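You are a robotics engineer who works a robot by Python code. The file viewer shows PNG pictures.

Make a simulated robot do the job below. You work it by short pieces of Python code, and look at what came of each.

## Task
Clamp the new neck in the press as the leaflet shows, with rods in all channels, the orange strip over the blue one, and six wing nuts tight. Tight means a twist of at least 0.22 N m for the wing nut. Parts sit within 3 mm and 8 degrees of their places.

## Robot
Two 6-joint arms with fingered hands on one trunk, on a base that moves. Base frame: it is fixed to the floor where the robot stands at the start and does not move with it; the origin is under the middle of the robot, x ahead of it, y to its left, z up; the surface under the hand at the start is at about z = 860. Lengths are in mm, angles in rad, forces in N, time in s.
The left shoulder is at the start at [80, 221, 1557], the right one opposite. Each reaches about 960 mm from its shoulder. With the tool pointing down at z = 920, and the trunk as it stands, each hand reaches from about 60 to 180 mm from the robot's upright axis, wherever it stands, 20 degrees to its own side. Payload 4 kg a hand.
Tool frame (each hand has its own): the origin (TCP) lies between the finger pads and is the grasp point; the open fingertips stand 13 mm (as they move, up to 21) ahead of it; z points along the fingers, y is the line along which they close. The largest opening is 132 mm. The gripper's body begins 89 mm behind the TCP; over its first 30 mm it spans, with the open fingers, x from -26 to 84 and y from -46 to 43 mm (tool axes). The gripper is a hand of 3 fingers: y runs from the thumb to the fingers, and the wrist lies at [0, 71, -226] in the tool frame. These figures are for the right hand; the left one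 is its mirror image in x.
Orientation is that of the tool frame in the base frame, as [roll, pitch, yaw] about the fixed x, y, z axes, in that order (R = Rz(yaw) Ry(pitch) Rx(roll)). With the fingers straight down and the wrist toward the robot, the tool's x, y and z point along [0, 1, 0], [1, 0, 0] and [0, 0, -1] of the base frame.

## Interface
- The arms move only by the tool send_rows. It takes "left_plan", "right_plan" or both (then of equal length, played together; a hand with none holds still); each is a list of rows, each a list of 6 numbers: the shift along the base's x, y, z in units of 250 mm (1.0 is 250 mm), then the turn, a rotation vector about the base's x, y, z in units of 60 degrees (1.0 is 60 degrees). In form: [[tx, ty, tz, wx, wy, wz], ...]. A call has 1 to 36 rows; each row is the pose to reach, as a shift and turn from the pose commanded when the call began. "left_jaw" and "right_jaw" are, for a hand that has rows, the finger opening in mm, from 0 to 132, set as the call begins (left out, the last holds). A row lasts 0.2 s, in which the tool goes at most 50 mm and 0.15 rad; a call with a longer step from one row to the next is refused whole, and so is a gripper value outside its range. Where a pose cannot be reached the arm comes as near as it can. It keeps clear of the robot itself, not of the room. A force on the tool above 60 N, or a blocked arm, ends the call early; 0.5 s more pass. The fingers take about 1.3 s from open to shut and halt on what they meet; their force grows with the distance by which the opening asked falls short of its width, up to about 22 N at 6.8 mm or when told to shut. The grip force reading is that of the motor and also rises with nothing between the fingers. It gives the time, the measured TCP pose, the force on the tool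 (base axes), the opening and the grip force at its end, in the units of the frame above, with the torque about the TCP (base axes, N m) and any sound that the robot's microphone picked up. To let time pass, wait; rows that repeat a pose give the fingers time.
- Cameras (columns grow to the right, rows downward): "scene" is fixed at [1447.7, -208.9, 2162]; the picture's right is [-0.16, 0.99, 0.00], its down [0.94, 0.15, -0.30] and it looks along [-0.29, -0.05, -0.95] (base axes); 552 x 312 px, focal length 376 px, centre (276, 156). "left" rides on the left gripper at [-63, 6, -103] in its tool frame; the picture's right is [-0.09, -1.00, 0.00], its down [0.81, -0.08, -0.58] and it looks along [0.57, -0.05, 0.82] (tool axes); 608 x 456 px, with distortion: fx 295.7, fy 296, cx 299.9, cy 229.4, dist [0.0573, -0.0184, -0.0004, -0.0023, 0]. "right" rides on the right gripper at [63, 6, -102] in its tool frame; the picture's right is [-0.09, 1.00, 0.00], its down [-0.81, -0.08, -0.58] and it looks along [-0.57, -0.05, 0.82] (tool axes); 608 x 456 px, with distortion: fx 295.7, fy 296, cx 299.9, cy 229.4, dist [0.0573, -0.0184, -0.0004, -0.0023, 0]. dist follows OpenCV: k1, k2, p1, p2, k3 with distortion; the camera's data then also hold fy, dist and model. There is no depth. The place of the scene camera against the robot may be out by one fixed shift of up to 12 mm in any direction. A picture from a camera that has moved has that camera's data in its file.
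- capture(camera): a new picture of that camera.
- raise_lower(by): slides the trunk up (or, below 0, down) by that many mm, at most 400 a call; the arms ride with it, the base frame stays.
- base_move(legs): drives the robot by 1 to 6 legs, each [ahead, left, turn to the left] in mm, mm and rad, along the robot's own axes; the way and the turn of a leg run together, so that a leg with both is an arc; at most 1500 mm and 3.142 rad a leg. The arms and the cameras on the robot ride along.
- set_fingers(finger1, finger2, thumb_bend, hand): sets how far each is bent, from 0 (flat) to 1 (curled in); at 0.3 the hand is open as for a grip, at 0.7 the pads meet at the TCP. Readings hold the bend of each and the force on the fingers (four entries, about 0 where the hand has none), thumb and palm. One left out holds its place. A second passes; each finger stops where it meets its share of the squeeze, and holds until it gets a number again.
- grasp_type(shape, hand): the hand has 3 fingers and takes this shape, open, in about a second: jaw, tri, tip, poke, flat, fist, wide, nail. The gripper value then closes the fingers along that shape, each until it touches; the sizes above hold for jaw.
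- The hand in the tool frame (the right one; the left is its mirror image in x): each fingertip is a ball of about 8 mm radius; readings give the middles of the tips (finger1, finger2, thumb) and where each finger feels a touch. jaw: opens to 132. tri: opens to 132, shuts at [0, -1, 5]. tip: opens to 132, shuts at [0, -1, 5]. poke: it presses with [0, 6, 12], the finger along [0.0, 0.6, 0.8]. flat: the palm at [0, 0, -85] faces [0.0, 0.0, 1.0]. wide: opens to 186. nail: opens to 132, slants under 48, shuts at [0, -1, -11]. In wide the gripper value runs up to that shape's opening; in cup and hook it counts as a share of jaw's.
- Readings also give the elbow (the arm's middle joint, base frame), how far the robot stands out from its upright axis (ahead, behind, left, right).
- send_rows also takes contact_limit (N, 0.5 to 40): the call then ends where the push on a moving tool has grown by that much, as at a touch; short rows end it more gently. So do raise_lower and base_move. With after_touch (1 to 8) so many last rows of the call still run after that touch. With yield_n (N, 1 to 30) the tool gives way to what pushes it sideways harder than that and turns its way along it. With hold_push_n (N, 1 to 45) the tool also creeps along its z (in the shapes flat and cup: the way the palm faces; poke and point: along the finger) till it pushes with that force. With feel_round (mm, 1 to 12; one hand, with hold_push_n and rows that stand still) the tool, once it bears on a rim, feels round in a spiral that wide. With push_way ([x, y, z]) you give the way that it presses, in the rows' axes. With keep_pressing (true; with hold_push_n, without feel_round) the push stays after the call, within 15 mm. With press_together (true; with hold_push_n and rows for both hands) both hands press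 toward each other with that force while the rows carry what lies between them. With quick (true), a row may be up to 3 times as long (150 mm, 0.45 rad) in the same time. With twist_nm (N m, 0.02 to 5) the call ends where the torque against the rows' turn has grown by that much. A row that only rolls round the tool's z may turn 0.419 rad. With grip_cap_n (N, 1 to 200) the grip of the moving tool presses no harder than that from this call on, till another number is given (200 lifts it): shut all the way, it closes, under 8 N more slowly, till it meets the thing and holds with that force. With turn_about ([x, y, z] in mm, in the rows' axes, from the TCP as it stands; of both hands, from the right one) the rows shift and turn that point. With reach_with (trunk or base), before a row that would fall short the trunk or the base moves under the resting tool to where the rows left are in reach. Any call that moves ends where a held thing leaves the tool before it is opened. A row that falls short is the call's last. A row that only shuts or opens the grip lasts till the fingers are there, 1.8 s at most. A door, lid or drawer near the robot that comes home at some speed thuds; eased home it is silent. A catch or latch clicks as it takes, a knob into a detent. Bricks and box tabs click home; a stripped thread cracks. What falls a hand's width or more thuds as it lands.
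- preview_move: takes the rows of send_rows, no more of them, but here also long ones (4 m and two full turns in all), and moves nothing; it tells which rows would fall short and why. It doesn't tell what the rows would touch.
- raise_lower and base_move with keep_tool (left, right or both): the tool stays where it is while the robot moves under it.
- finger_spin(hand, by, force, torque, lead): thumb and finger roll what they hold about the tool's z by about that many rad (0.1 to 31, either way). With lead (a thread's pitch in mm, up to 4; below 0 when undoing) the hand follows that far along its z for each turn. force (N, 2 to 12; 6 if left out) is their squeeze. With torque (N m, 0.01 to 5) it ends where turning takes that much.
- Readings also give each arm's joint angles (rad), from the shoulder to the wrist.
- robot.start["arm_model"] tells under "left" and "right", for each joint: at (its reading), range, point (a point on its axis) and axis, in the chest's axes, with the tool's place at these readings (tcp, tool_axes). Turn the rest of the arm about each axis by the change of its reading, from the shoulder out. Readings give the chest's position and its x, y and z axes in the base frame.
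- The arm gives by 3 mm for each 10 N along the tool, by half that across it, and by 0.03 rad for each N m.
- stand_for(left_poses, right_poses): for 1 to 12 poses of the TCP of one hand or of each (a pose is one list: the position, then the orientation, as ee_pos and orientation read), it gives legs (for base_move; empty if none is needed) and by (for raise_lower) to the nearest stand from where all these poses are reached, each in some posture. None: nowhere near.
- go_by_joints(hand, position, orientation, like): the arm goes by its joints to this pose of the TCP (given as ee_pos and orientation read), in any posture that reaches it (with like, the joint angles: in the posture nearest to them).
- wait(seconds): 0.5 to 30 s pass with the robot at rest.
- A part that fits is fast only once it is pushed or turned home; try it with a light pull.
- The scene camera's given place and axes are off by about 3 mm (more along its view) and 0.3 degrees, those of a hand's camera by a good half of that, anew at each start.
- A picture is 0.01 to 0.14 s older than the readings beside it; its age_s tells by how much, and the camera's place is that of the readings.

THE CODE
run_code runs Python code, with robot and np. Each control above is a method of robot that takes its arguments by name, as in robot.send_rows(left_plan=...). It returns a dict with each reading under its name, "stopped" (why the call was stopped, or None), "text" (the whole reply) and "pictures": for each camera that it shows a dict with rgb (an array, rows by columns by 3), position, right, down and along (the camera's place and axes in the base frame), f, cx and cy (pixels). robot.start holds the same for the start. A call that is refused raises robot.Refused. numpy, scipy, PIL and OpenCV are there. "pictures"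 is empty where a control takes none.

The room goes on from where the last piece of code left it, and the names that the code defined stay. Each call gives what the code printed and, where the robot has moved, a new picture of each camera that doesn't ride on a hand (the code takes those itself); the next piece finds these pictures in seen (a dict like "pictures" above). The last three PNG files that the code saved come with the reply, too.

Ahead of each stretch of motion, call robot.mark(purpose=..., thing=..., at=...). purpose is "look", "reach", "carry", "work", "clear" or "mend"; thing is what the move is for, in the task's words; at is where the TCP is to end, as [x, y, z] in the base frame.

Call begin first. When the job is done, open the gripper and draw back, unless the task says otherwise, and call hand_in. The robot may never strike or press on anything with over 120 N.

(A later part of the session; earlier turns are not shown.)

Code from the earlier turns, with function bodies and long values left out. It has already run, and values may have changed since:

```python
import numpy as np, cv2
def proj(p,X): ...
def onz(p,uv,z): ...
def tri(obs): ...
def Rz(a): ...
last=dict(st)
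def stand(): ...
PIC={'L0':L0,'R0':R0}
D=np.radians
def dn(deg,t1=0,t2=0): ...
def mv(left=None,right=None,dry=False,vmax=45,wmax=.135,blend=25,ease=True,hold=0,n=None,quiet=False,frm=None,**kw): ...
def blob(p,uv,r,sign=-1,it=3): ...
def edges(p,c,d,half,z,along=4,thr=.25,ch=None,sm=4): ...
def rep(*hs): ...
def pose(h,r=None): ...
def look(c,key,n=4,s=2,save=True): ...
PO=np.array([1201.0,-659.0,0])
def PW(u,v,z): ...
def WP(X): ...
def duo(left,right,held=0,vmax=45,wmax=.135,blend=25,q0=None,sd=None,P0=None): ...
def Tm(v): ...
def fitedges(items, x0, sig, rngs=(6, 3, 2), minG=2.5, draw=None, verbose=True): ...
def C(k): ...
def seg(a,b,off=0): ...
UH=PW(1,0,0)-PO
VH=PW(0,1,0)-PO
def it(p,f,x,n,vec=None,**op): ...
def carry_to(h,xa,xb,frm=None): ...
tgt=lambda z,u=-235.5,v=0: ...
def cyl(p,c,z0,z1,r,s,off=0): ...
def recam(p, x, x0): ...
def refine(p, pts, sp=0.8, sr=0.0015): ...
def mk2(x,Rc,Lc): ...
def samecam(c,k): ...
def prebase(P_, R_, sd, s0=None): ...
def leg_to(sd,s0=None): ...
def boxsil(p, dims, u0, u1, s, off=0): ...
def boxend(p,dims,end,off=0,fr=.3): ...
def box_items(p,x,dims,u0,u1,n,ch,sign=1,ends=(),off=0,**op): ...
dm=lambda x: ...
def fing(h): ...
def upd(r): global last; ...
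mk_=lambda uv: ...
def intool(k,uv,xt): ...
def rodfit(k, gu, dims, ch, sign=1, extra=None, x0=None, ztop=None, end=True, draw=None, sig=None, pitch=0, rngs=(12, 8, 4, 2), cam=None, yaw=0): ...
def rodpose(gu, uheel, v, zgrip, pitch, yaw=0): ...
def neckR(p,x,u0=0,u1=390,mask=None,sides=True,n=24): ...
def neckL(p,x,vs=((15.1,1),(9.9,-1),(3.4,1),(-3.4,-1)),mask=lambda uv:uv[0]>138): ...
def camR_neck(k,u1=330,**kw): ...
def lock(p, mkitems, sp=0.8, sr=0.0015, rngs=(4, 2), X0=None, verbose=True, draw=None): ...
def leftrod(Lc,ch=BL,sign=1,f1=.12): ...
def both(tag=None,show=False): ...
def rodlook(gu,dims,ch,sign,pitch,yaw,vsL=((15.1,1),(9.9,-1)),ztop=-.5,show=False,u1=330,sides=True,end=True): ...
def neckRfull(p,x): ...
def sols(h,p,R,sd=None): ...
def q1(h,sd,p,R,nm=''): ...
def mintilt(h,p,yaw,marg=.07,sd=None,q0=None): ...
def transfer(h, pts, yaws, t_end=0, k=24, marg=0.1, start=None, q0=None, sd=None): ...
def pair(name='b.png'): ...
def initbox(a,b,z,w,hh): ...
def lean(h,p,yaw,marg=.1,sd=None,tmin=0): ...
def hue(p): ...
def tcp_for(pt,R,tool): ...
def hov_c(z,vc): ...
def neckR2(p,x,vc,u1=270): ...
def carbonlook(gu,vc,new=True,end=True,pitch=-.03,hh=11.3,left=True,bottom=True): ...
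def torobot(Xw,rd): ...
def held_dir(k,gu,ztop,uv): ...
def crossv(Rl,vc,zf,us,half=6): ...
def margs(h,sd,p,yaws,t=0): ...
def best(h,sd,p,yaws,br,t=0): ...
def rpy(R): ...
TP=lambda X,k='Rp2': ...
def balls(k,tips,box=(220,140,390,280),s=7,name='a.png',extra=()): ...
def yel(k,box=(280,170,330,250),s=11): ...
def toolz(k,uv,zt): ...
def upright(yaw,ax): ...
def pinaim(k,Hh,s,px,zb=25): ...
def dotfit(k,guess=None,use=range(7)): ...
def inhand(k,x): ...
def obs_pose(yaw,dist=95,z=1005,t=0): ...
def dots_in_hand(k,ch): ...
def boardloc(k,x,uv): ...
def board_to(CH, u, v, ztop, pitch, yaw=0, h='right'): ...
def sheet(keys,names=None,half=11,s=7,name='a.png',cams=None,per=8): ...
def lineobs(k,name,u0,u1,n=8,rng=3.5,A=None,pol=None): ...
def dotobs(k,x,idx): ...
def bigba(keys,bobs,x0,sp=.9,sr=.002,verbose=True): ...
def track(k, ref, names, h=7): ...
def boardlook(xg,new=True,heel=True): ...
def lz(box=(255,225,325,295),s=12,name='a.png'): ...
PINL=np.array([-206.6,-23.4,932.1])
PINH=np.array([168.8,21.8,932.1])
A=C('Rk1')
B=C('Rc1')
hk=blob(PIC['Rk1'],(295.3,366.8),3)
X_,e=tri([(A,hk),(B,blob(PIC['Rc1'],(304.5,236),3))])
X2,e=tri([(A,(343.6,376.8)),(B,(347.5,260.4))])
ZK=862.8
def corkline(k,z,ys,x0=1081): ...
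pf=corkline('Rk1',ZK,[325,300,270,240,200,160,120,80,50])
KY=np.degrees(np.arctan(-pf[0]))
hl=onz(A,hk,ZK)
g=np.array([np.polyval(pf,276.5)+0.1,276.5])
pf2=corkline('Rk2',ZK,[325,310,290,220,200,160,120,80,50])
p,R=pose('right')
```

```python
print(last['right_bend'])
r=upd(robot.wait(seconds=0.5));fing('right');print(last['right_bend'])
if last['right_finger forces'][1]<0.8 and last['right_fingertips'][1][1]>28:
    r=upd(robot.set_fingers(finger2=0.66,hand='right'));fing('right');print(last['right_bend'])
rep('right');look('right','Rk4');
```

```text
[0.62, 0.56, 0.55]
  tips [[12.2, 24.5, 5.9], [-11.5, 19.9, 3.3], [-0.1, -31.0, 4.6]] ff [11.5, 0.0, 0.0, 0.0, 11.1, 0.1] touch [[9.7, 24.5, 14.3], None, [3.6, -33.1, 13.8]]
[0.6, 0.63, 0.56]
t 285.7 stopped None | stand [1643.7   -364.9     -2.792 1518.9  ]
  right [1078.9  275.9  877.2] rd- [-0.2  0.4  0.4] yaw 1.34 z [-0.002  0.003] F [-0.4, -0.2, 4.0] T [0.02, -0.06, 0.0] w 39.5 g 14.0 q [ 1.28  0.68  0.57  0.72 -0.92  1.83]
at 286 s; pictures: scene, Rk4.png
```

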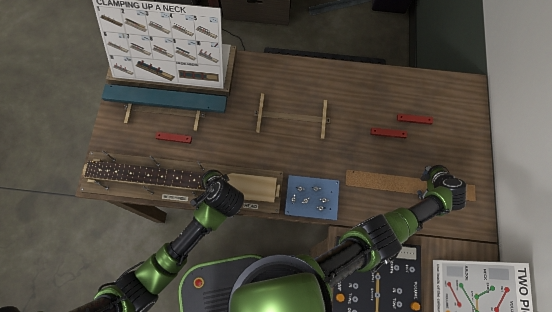

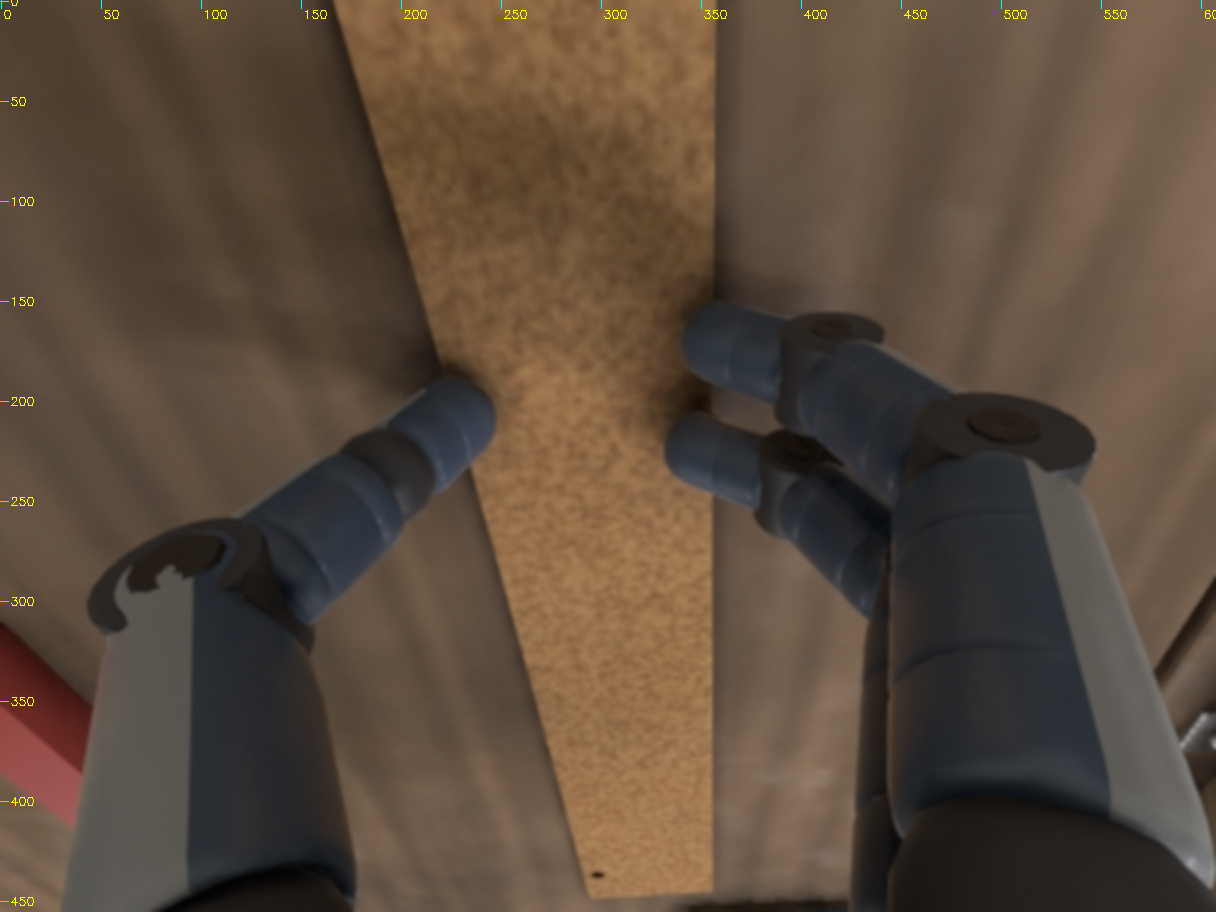

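```python
CKCH=(.8,.2,-1)
def corkitems(A,x,mask=None):
    mk=mask or (lambda uv:not(140<uv[1]<245))
    return [it(A,seg((-226,s*29,0),(115,s*29,0)),x,60,-s*VH,ch=CKCH,mask=mk,minG=1.5) for s in(1,-1)]+[it(A,seg((-230,-24,0),(-230,24,0)),x,8,UH,ch=CKCH,minG=1.5)]
def corkfit(k,x0,A=None,draw=None,rngs=(10,5,2),sig=(3,5,2,.02,.03,.03)):
    A=A or C(k);x=fitedges(corkitems(A,x0),x0,sig,rngs=rngs,draw=draw)
    e,R=PIC[k]['ee'];o=[R.T@(Tm(x)(q)-e) for q in((0,0,0),(1,0,0),(0,1,0))];ax=o[1]-o[0];g=o[0]-ax*o[0][0]/ax[0]
    print('  in hand: centre',o[0].round(2),'axis',ax.round(4),'side',(o[2]-o[0]).round(4),'at x=0',g.round(2));return x,(o[0],ax)
xk=np.r_[WP(np.array([1080.3,235.7,862.6])),0,0,D(3-1.25)]
for k,dv in(('Rk1',0),('Rk2',0),('Rk3',-8),('Rk4',-5)):
    x_,_=corkfit(k,xk+[0,dv,0,0,0,0],draw='a.png');print(k,'hole',(lambda A:np.round(proj(A,Tm(x_)((-205,-22.5,0))),1))(C(k)))
print(blob(PIC['Rk4'],(298.5,437.5),3),blob(PIC['Rk2'],(300,428.5),3),hk)
```

```text
fit [900.9736 -73.6781 862.4792   0.0001  -0.0005   0.0315] | res [(0, 44, 0.0), (1, 44, 0.0), (2, 8, -0.0)]
  in hand: centre [-35.62  -4.9   75.25] axis [1.    0.001 0.001] side [-0.001   1.     -0.0026] at x=0 [ 0.   -4.86 75.28]
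Rk1 hole [294.9 366.5]
  fit [899.2589 -73.6883 862.2123  -0.0007   0.0009   0.03  ] | res [(0, 49, -0.0), (1, 49, 0.0), (2, 8, 0.0)]
  in hand: centre [-40.01   0.18  19.24] axis [1.     0.001  0.0004] side [-0.001   1.     -0.0011] at x=0 [ 0.    0.22 19.25]
Rk2 hole [299.8 428.2]
  fit [899.7189 -82.0405 862.8381   0.0009  -0.0003   0.0187] | res [(0, 48, -0.0), (1, 49, -0.0), (2, 8, -0.0)]
  in hand: centre [-40.33  -7.74  13.95] axis [ 0.9999 -0.0107  0.0041] side [ 0.0107  0.9999 -0.0027] at x=0 [ 0.   -8.17 14.11]
Rk3 hole [293.7 436.5]
  fit [900.1008 -78.1669 863.4072  -0.0101  -0.0014   0.0165] | res [(0, 48, -0.0), (1, 49, 0.0), (2, 8, 0.0)]
  in hand: centre [-40.11  -3.95  13.67] axis [ 0.9999 -0.0125  0.0043] side [0.0125 0.9999 0.0082] at x=0 [ 0.   -4.45 13.85]
Rk4 hole [298.3 436.9]
[298.41927047 437.07618973] [299.71653815 428.11226882] [294.9231325  366.50280343]
at 286 s; pictures: a.png
```

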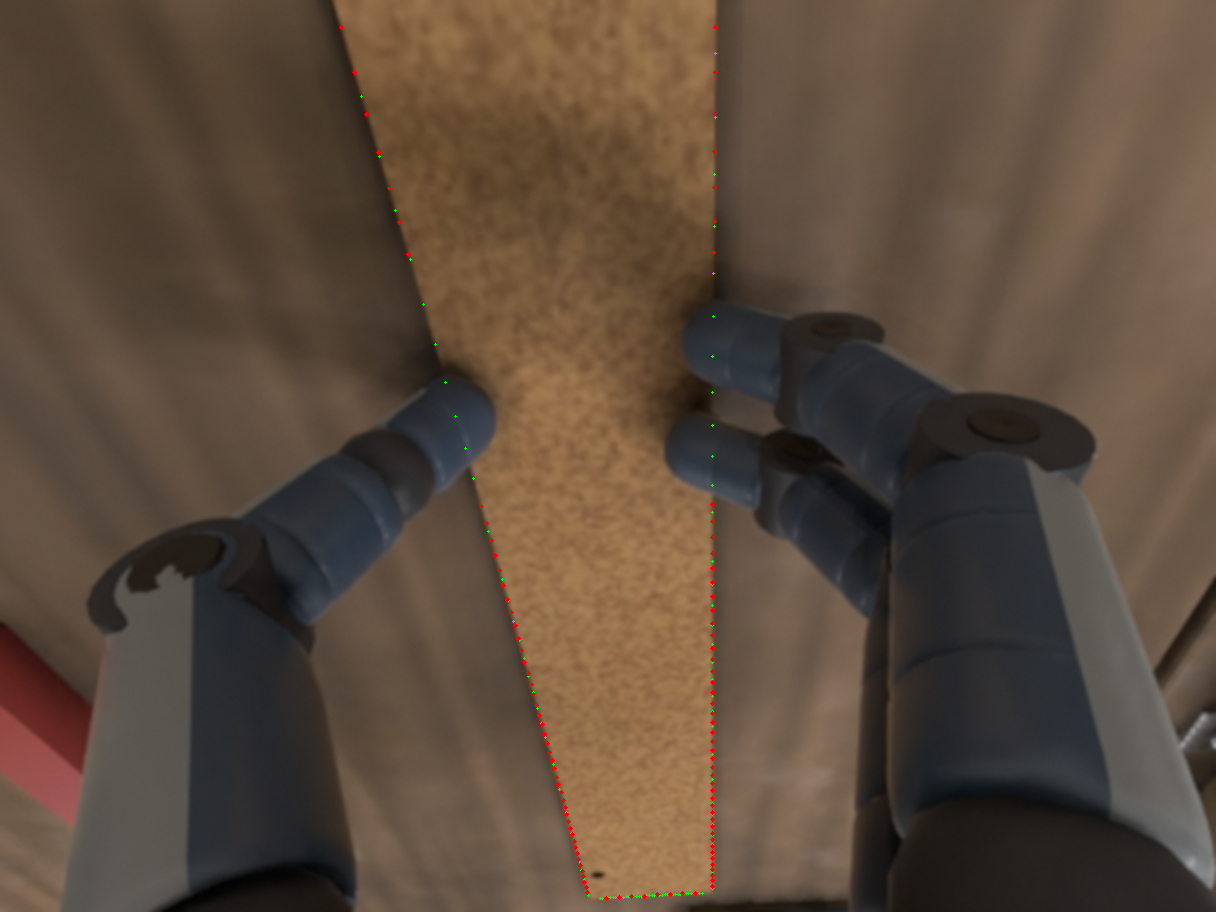

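```python
p,R=pose('right')
robot.mark(purpose='mend',thing='cork',at=list(p))
mv(right=[(p+[0,0,1],R)],n=1,hold=2,right_jaw=56,quiet=True);fing('right')
look('right','Rk5',save=False);xk5,ch=corkfit('Rk5',x_,draw='a.png')
```

```text
>> ["right joints allow a turn about the tool's z of: [0.698, -0.175]"]
  tips [[11.8, 36.7, 4.9], [-12.0, 36.0, 4.8], [0.6, -37.0, 4.3]] ff [0.0, 0.1, 0.0, 0.0, 0.0, 0.0] touch None
  fit [899.8228 -77.0101 863.2271  -0.0001   0.0004   0.0182] | res [(0, 48, 0.0), (1, 49, -0.0), (2, 8, -0.0)]
  in hand: centre [-40.24  -4.48  13.46] axis [ 0.9999 -0.0116  0.0016] side [ 0.0116  0.9999 -0.0023] at x=0 [ 0.   -4.94 13.52]
at 288 s; pictures: scene, a.png
```

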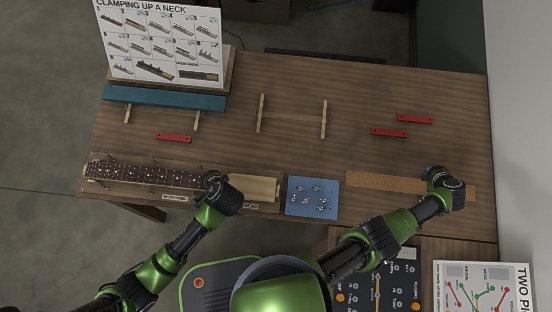

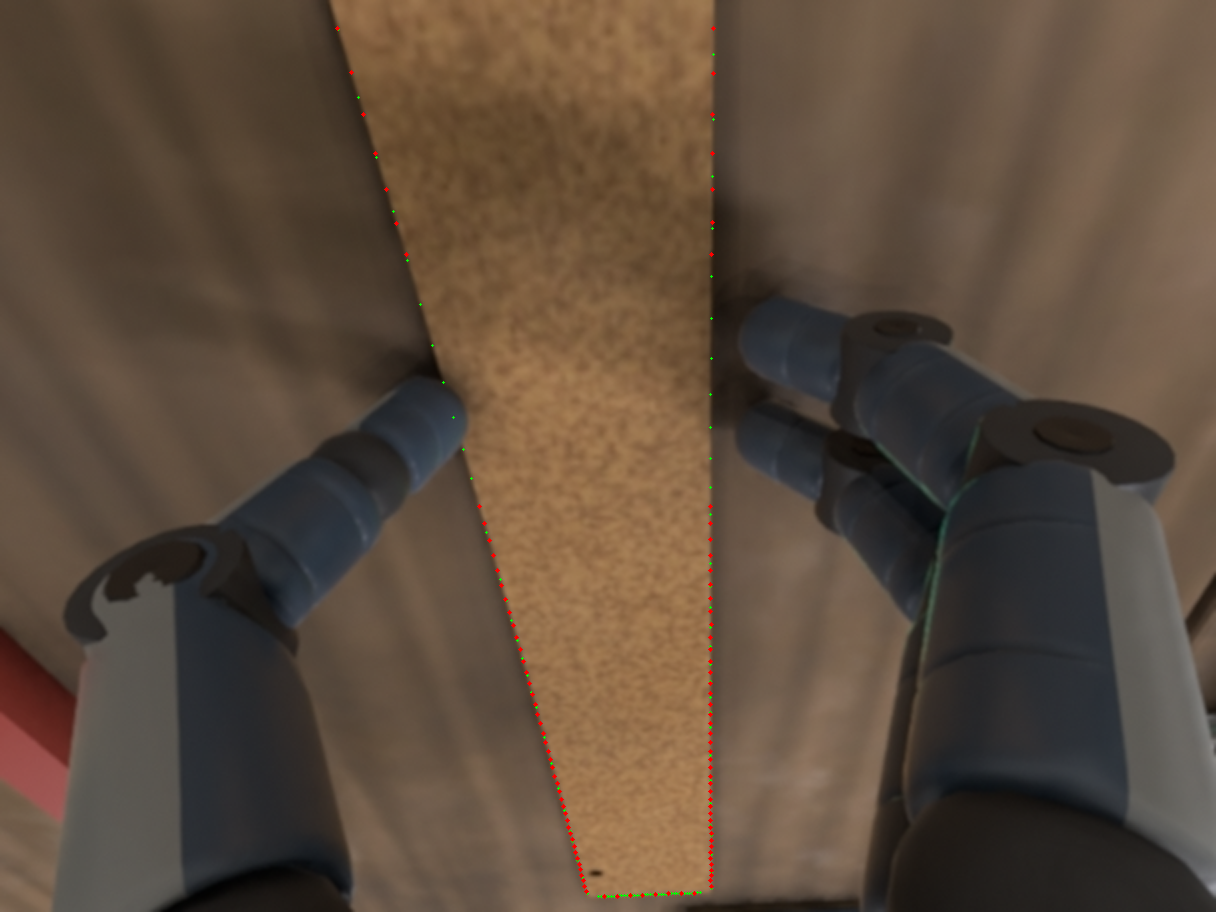

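```python
p,R=pose('right');R2=Rz(.0116)@R;p2=p+R[:,1]*-4.5
mv(right=[(p+[0,0,3],R),(p2+[0,0,3.5],R2)],n=3,blend=1,quiet=True)
p,R=pose('right');mv(right=[(p,R)],n=1,right_jaw=46,quiet=True);fing('right')
mv(right=[(p+[0,0,-7],R)],n=4,contact_limit=4.5);fing('right')
look('right','Rk6',save=False);xk6,ch=corkfit('Rk6',xk5,draw='a.png')
```

```text
>> ["right joints allow a turn about the tool's z of: [0.698, -0.175]"]
  >> ["right joints allow a turn about the tool's z of: [0.698, -0.175]"]
  tips [[12.0, 29.8, 6.1], [-12.1, 29.8, 5.2], [0.6, -30.9, 4.8]] ff [0.0, 0.0, 0.1, 0.0, 0.0, 0.0] touch None
  plan right n 4 minmarg 0.45 maxdq 0.02 elbowz 1254 err 0.0 q end [ 1.27  0.71  0.48  0.74 -0.89  1.79] elbow [1329.   35. 1260.]
  >> ["right joints allow a turn about the tool's z of: [0.698, 0.0]"]
t 291.0 stopped None | stand [1643.9   -365.7     -2.793 1519.2  ]
  right [1075.4  275.6  876. ] rd- [0.3 0.6 0.2] yaw 1.76 z [-0.001  0.001] F [0.7, -0.8, 4.1] T [-0.02, -0.13, 0.01] w 46.2 g 0.1 q [ 1.28  0.71  0.5   0.73 -0.9   1.81]
  tips [[11.8, 30.9, 5.0], [-12.0, 30.9, 4.3], [0.8, -32.0, 3.2]] ff [1.9, 2.1, 0.0, 0.0, 0.3, 0.0] touch [[10.6, 29.0, 11.6], [-12.2, 29.0, 12.4], [-0.1, -28.8, 12.1]]
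  fit [899.0831 -77.5875 862.6841   0.0008   0.0001   0.0178] | res [(0, 48, 0.0), (1, 49, -0.0), (2, 8, 0.0)]
  in hand: centre [-40.83  -0.14  13.28] axis [ 1.     -0.0038  0.0008] side [ 0.0038  1.     -0.0014] at x=0 [ 0.   -0.3  13.31]
at 291 s; pictures: scene, a.png
```

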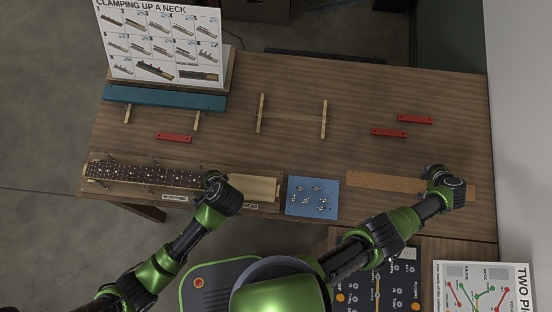

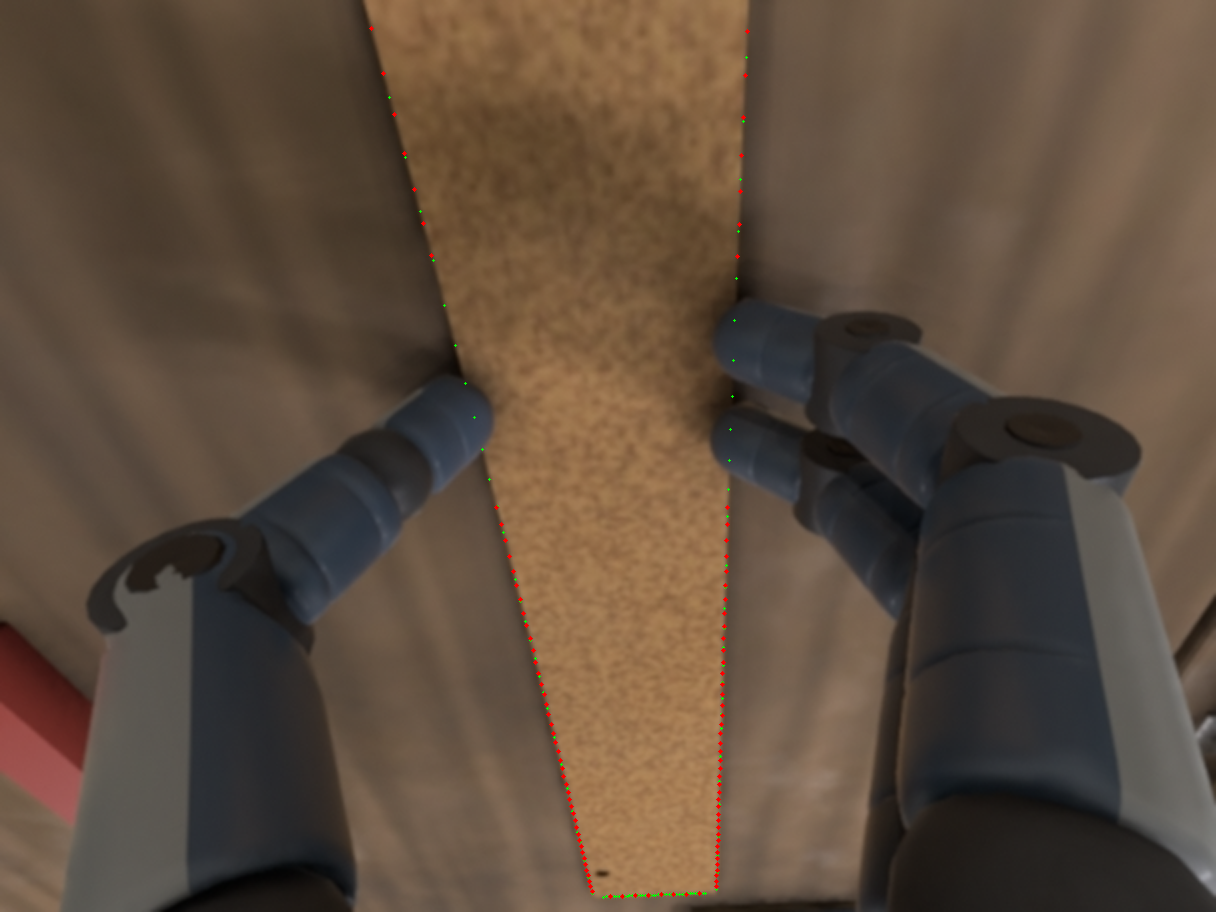

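```python
p,R=pose('right')
mv(right=[(p,R)],n=1,hold=6,right_jaw=0,quiet=True);fing('right');rep('right')
look('right','Rk7',save=False);xk7,ch=corkfit('Rk7',xk6,draw='a.png')
```

```text
>> ["right joints allow a turn about the tool's z of: [0.698, 0.0]"]
  tips [[12.8, 28.8, 5.1], [-11.8, 28.7, 5.4], [-0.3, -28.6, 4.2]] ff [10.6, 8.9, 0.1, 0.0, 13.3, 0.0] touch [[11.2, 27.9, 13.4], [-13.1, 27.7, 13.9], [2.0, -29.3, 13.7]]
t 292.6 stopped None | stand [1644.4   -366.1     -2.793 1519.1  ]
  right [1075.   276.   876.8] rd- [ 0.8  0.7 -0.1] yaw 1.77 z [0.003 0.004] F [1.2, -1.5, 7.5] T [0.0, -0.2, -0.04] w 40.4 g 13.4 q [ 1.27  0.72  0.49  0.73 -0.9   1.81]
  fit [899.1799 -78.1274 862.9801   0.0003   0.0005   0.0172] | res [(0, 48, -0.0), (1, 49, -0.0), (2, 8, 0.0)]
  in hand: centre [-41.24  -0.44  13.71] axis [ 1.     -0.0044  0.0031] side [0.0044 1.     0.0033] at x=0 [ 0.   -0.62 13.84]
at 293 s; pictures: scene, a.png
```

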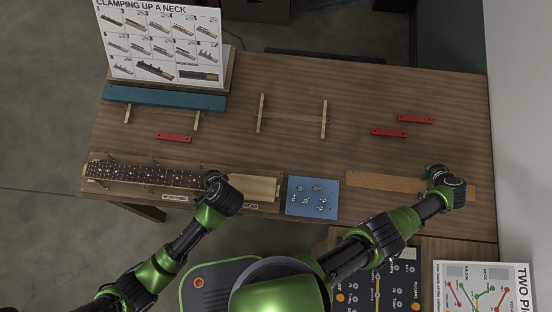

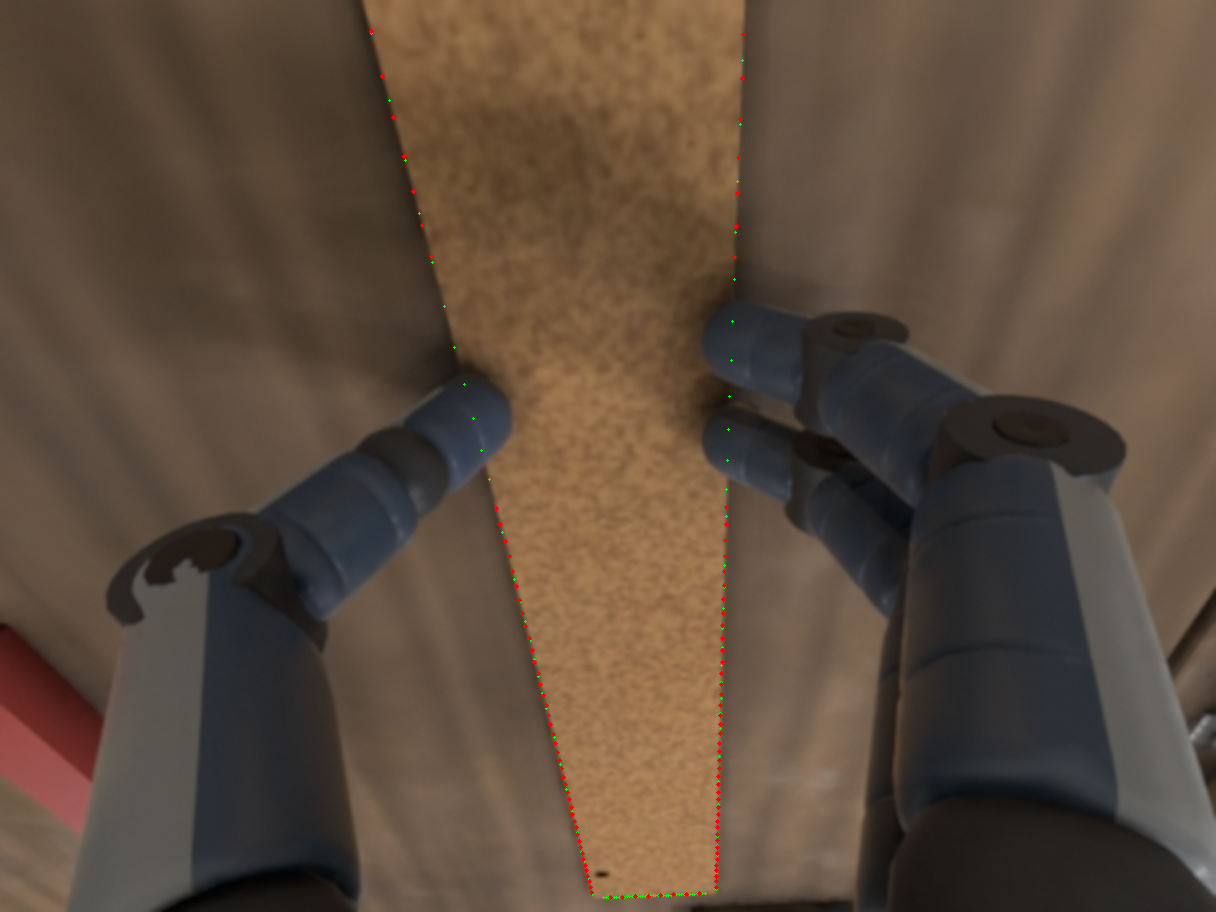

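```python
p,R=pose('right')
robot.mark(purpose='carry',thing='cork',at=list(PW(40,0,932)))
mv(right=[(p+[0,0,17],R)],n=6);fing('right')
look('right','Rk8',save=False);xk8,CH=corkfit('Rk8',xk7+[0,0,14.5,0,0,0],draw='a.png')
```

```text
plan right n 6 minmarg 0.50 maxdq 0.04 elbowz 1245 err 0.0 q end [ 1.27  0.66  0.65  0.68 -0.98  1.89] elbow [1338.   21. 1245.]
  >> ["right joints allow a turn about the tool's z of: [0.698, -0.175]"]
t 294.3 stopped None | stand [1643.5   -365.6     -2.793 1518.8  ]
  right [1076.4  275.   890.4] rd- [0.5 1.1 0. ] yaw 1.82 z [-0.002  0.001] F [-0.8, 1.1, 0.6] T [-0.02, -0.01, 0.0] w 40.6 g 14.2 q [ 1.28  0.65  0.66  0.69 -0.98  1.88]
  tips [[12.8, 28.8, 5.1], [-11.8, 28.7, 5.4], [0.3, -26.9, 4.3]] ff [7.8, 7.2, 0.0, 0.0, 13.0, 0.0] touch [[10.6, 27.9, 14.1], [-12.7, 29.2, 13.5], [1.2, -28.7, 14.1]]
  fit [899.1209 -76.6908 876.673   -0.0019  -0.0025   0.0163] | res [(0, 48, 0.0), (1, 50, 0.0), (2, 8, 0.0)]
  in hand: centre [-40.19  -0.33  13.64] axis [ 1.     -0.0043  0.0036] side [0.0043 1.     0.0001] at x=0 [ 0.   -0.5  13.78]
at 294 s; pictures: scene, a.png
```

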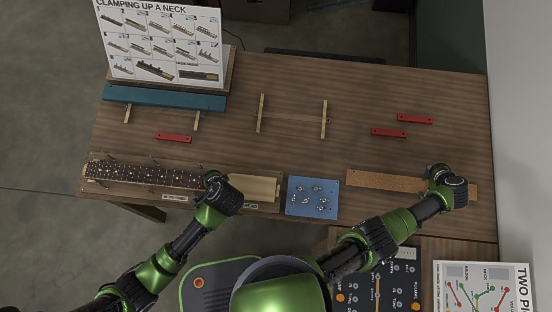

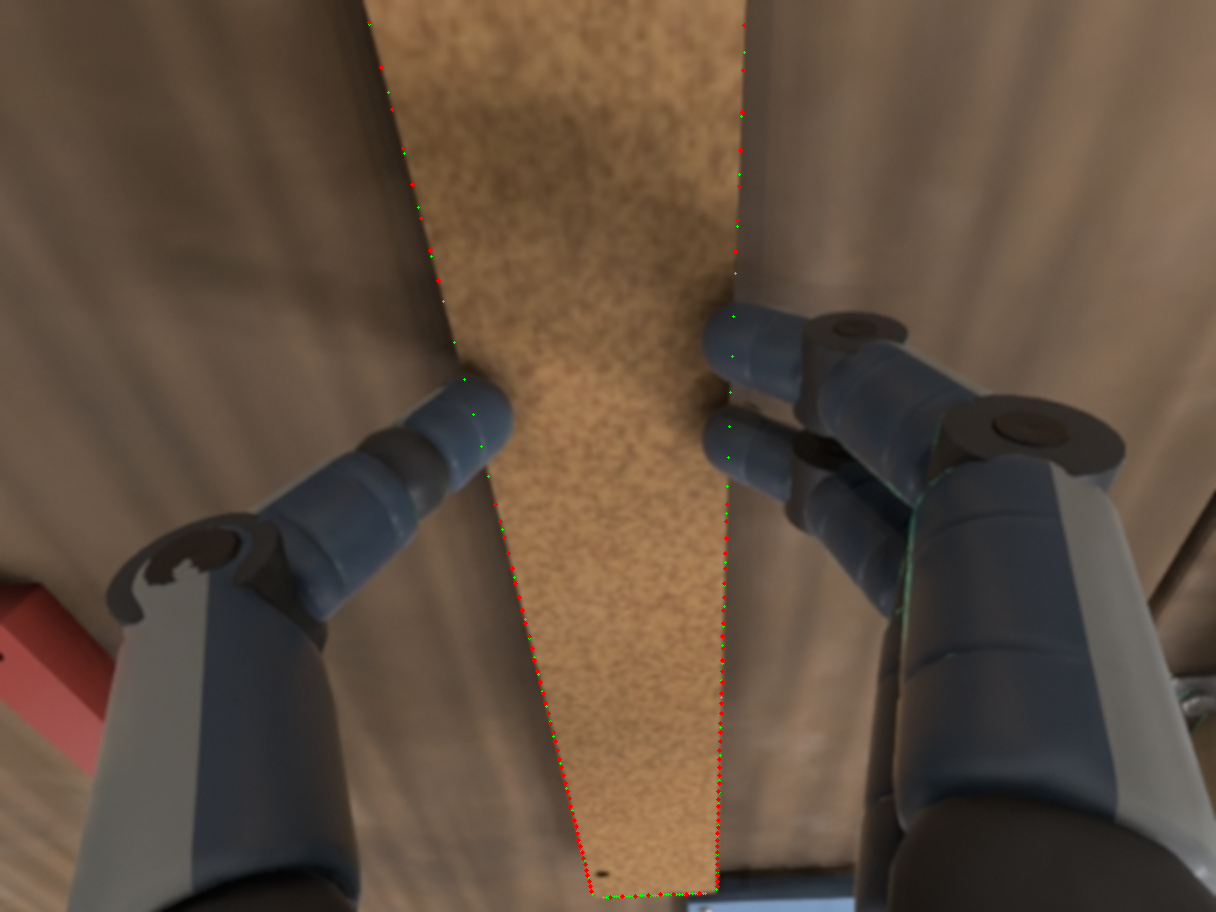

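```python
SD=(1660,-898,D(200),stand()[3])
KH=(170,22.5,0);KL=(-205,-22.5,0)
uc=(PINL[0]+205+PINH[0]-170)/2;vc=(PINL[1]+PINH[1])/2;yw=((PINH[1]-22.5)-(PINL[1]+22.5))/375;print(uc,vc,yw)
tg=board_to(CH,uc,vc,941.5,.012,-yw)
pp,RR=prebase(np.r_[tg[0][:2],1006],tg[1],SD);p,R=pose('right')
W=[(p+[0,-15,60],R),(p+[25,-110,114],R),(pp,RR)];duo([],W,held=280)
mv(right=W,vmax=36,blend=50);fing('right')
r=upd(robot.base_move(legs=[leg_to(SD)]));rep('right','left');fing('right')
kr,kl=both(show=True);e,R=PIC[kr]['ee'];a=R@CH[1]
def x_from(CH,h='right'):
    e,R=pose(h);a=WP(PO+R@CH[1])-WP(PO);return np.r_[WP(e+R@CH[0]),0,np.arcsin(a[2]),np.arctan2(a[1],a[0])]
xk9,CH=corkfit(kr,x_from(CH),rngs=(4,2))
```

```text
-1.3999999999999915 -0.7999999999999989 0.0005333333333333314
  arms clearance (-8, 11, 'hand', 'held')
  plan right n 14 minmarg 0.29 maxdq 0.23 elbowz 1142 err 0.0 q end [ 0.73 -0.3   2.23  0.27 -1.28  2.71] elbow [1563. -214. 1149.]
  >> ["right joints allow a turn about the tool's z of: [0.175, -1.222]"]
t 298.3 stopped None | stand [1643.3   -366.      -2.793 1519.4  ]
  right [1181.4  -87.4 1007.3] rd- [ 0.   0.3 -0.5] yaw 2.68 z [-0.002  0.015] F [-0.6, 0.2, -1.2] T [0.04, 0.03, 0.02] w 40.2 g 14.6 q [ 0.74 -0.3   2.22  0.28 -1.28  2.71]
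  tips [[12.8, 28.8, 5.1], [-11.8, 28.7, 5.4], [0.3, -26.9, 4.3]] ff [6.7, 6.2, 0.0, 0.0, 12.5, 0.0] touch [[10.3, 29.0, 14.1], [-12.6, 28.0, 14.2], [1.7, -30.0, 14.1]]
t 301.6 stopped None | stand [1661.6   -900.8     -2.793 1519.7  ]
  right [1199.9 -621.1 1006.1] rd- [ 0.3  0.6 -0.3] yaw 2.64 z [-0.001  0.013] F [-0.6, -0.1, -0.4] T [0.01, 0.0, 0.02] w 40.2 g 13.9 q [ 0.74 -0.3   2.22  0.28 -1.28  2.71]
  left [1256.3 -934.1 1006. ] rd- [ 0.3 -0.1  0.7] yaw 44.65 z [-0.001 -0.004] F [0.1, -0.2, 0.2] T [-0.01, 0.02, 0.01] w 131.9 g 0.0 q [-0.97  0.17  1.74 -0.7  -1.72 -1.92]
  tips [[12.8, 28.8, 5.1], [-11.8, 28.7, 5.4], [0.3, -26.9, 4.3]] ff [6.7, 6.2, 0.0, 0.1, 12.4, 0.0] touch [[9.7, 27.0, 13.4], [-13.2, 28.1, 15.5], [2.2, -30.4, 13.5]]
  fit [ -3.3619   0.1703 991.3872  -0.0062   0.0107   0.0033] | res [(0, 48, -0.0), (1, 49, 0.0), (2, 8, -0.0)]
  in hand: centre [-41.42  -0.43  14.18] axis [ 1.     -0.0029  0.0027] side [0.0029 1.     0.0055] at x=0 [ 0.   -0.55 14.29]
at 302 s; pictures: scene, R47.png, L47.png
```

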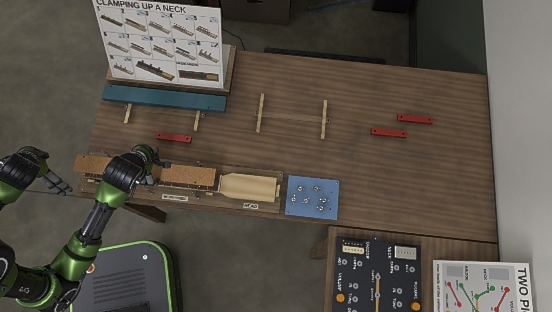

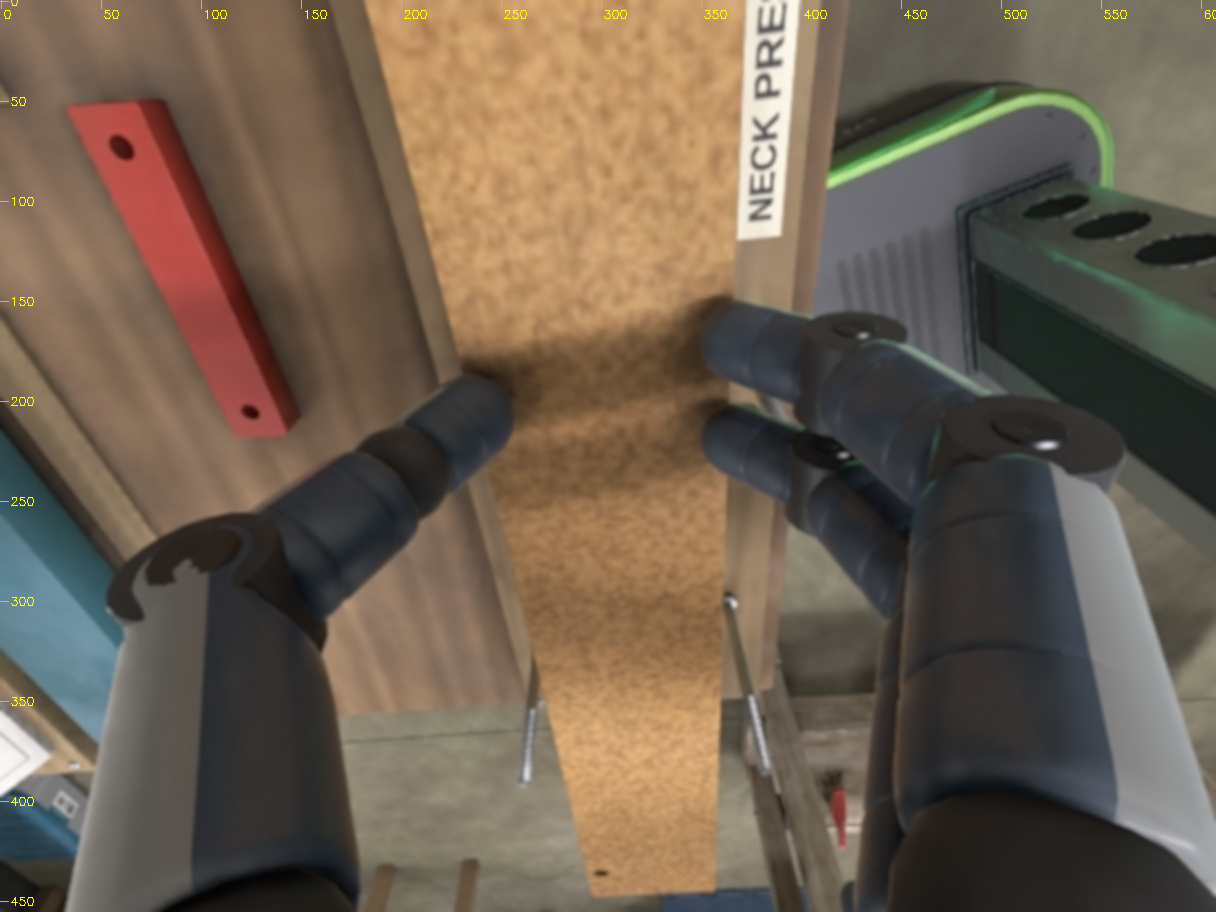

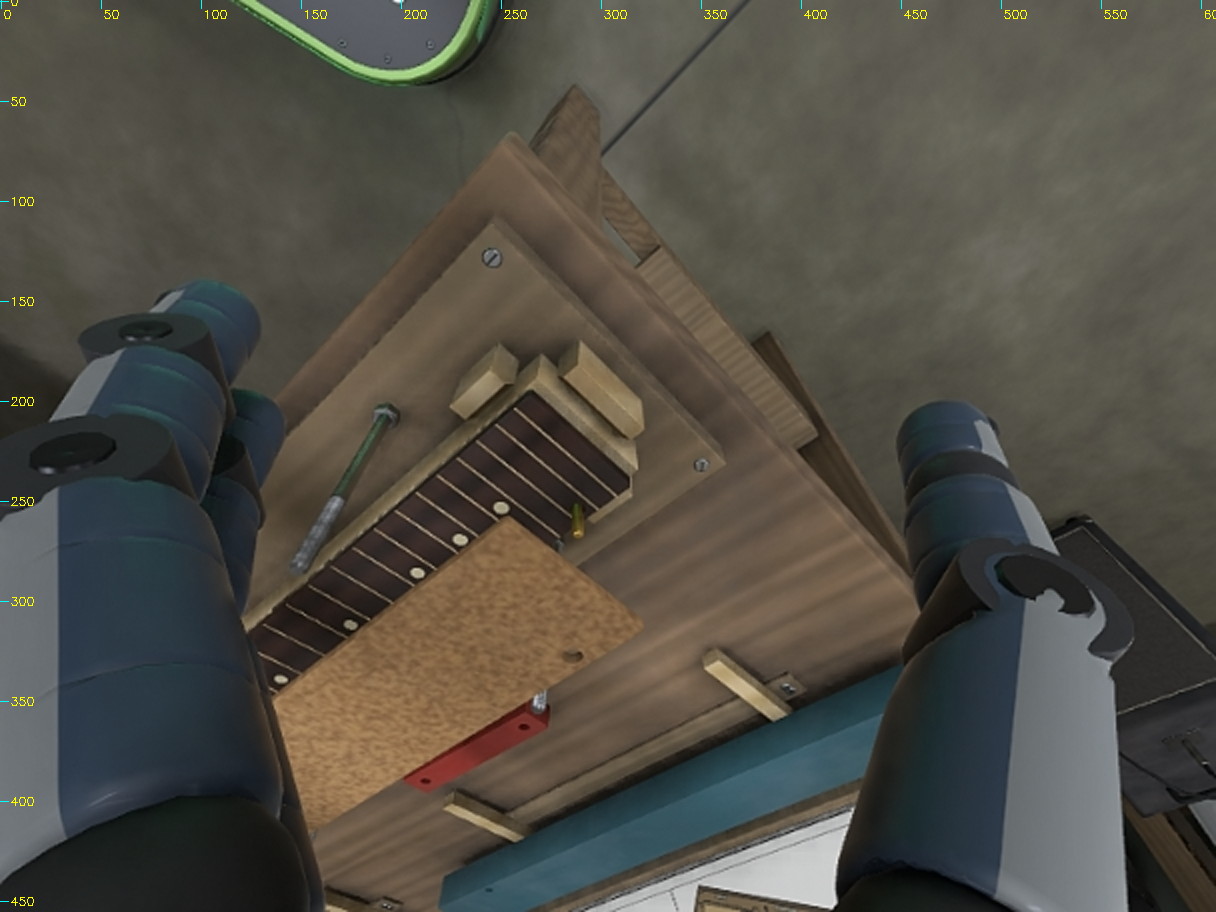

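```python
PINPX=('L47',blob(PIC['L47'],(289,266.8),2.4,1));print(PINPX)
p,R=pose('right');R2=Rz(.0022)@R
p2=p+1.9*UH-0.9*VH;p2[2]=p[2]+(940.5-991.6)
mv(right=[(np.r_[p2[:2],990],R2),(p2,R2)],n=7,blend=10);fing('right')
kr,kl=both();xk,CH=corkfit(kr,x_from(CH),rngs=(4,2),draw='b.png');lz((215,170,335,300),8)
```

```text
('L47', array([288.52652785, 265.96653817]))
  plan right n 7 minmarg 0.31 maxdq 0.02 elbowz 1150 err 0.0 q end [ 0.75 -0.32  2.08  0.3  -1.13  2.65] elbow [1586. -752. 1152.]
  >> ["right joints allow a turn about the tool's z of: [0.175, -1.396]"]
t 303.5 stopped None | stand [1661.9   -902.1     -2.793 1520.   ]
  right [1198.2 -621.   956. ] rd- [-0.5  0.7 -0.3] yaw 2.67 z [-0.001  0.014] F [0.1, 0.8, -0.8] T [-0.01, 0.02, -0.01] w 40.2 g 14.0 q [ 0.74 -0.31  2.09  0.3  -1.14  2.66]
  tips [[12.8, 28.8, 5.1], [-11.8, 28.7, 5.4], [0.3, -26.9, 4.3]] ff [6.8, 6.2, 0.1, 0.0, 12.4, 0.0] touch [[10.6, 28.7, 14.1], [-12.9, 27.3, 14.0], [1.6, -29.9, 14.0]]
  fit [ -2.7525  -1.5434 941.3809  -0.0069   0.0128   0.0034] | res [(0, 48, 0.0), (1, 49, 0.0), (2, 8, -0.0)]
  in hand: centre [-41.09  -0.45  14.06] axis [ 1.     -0.0024  0.0017] side [0.0024 1.     0.007 ] at x=0 [ 0.   -0.55 14.13]
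at 304 s; pictures: scene, b.png, a.png
```

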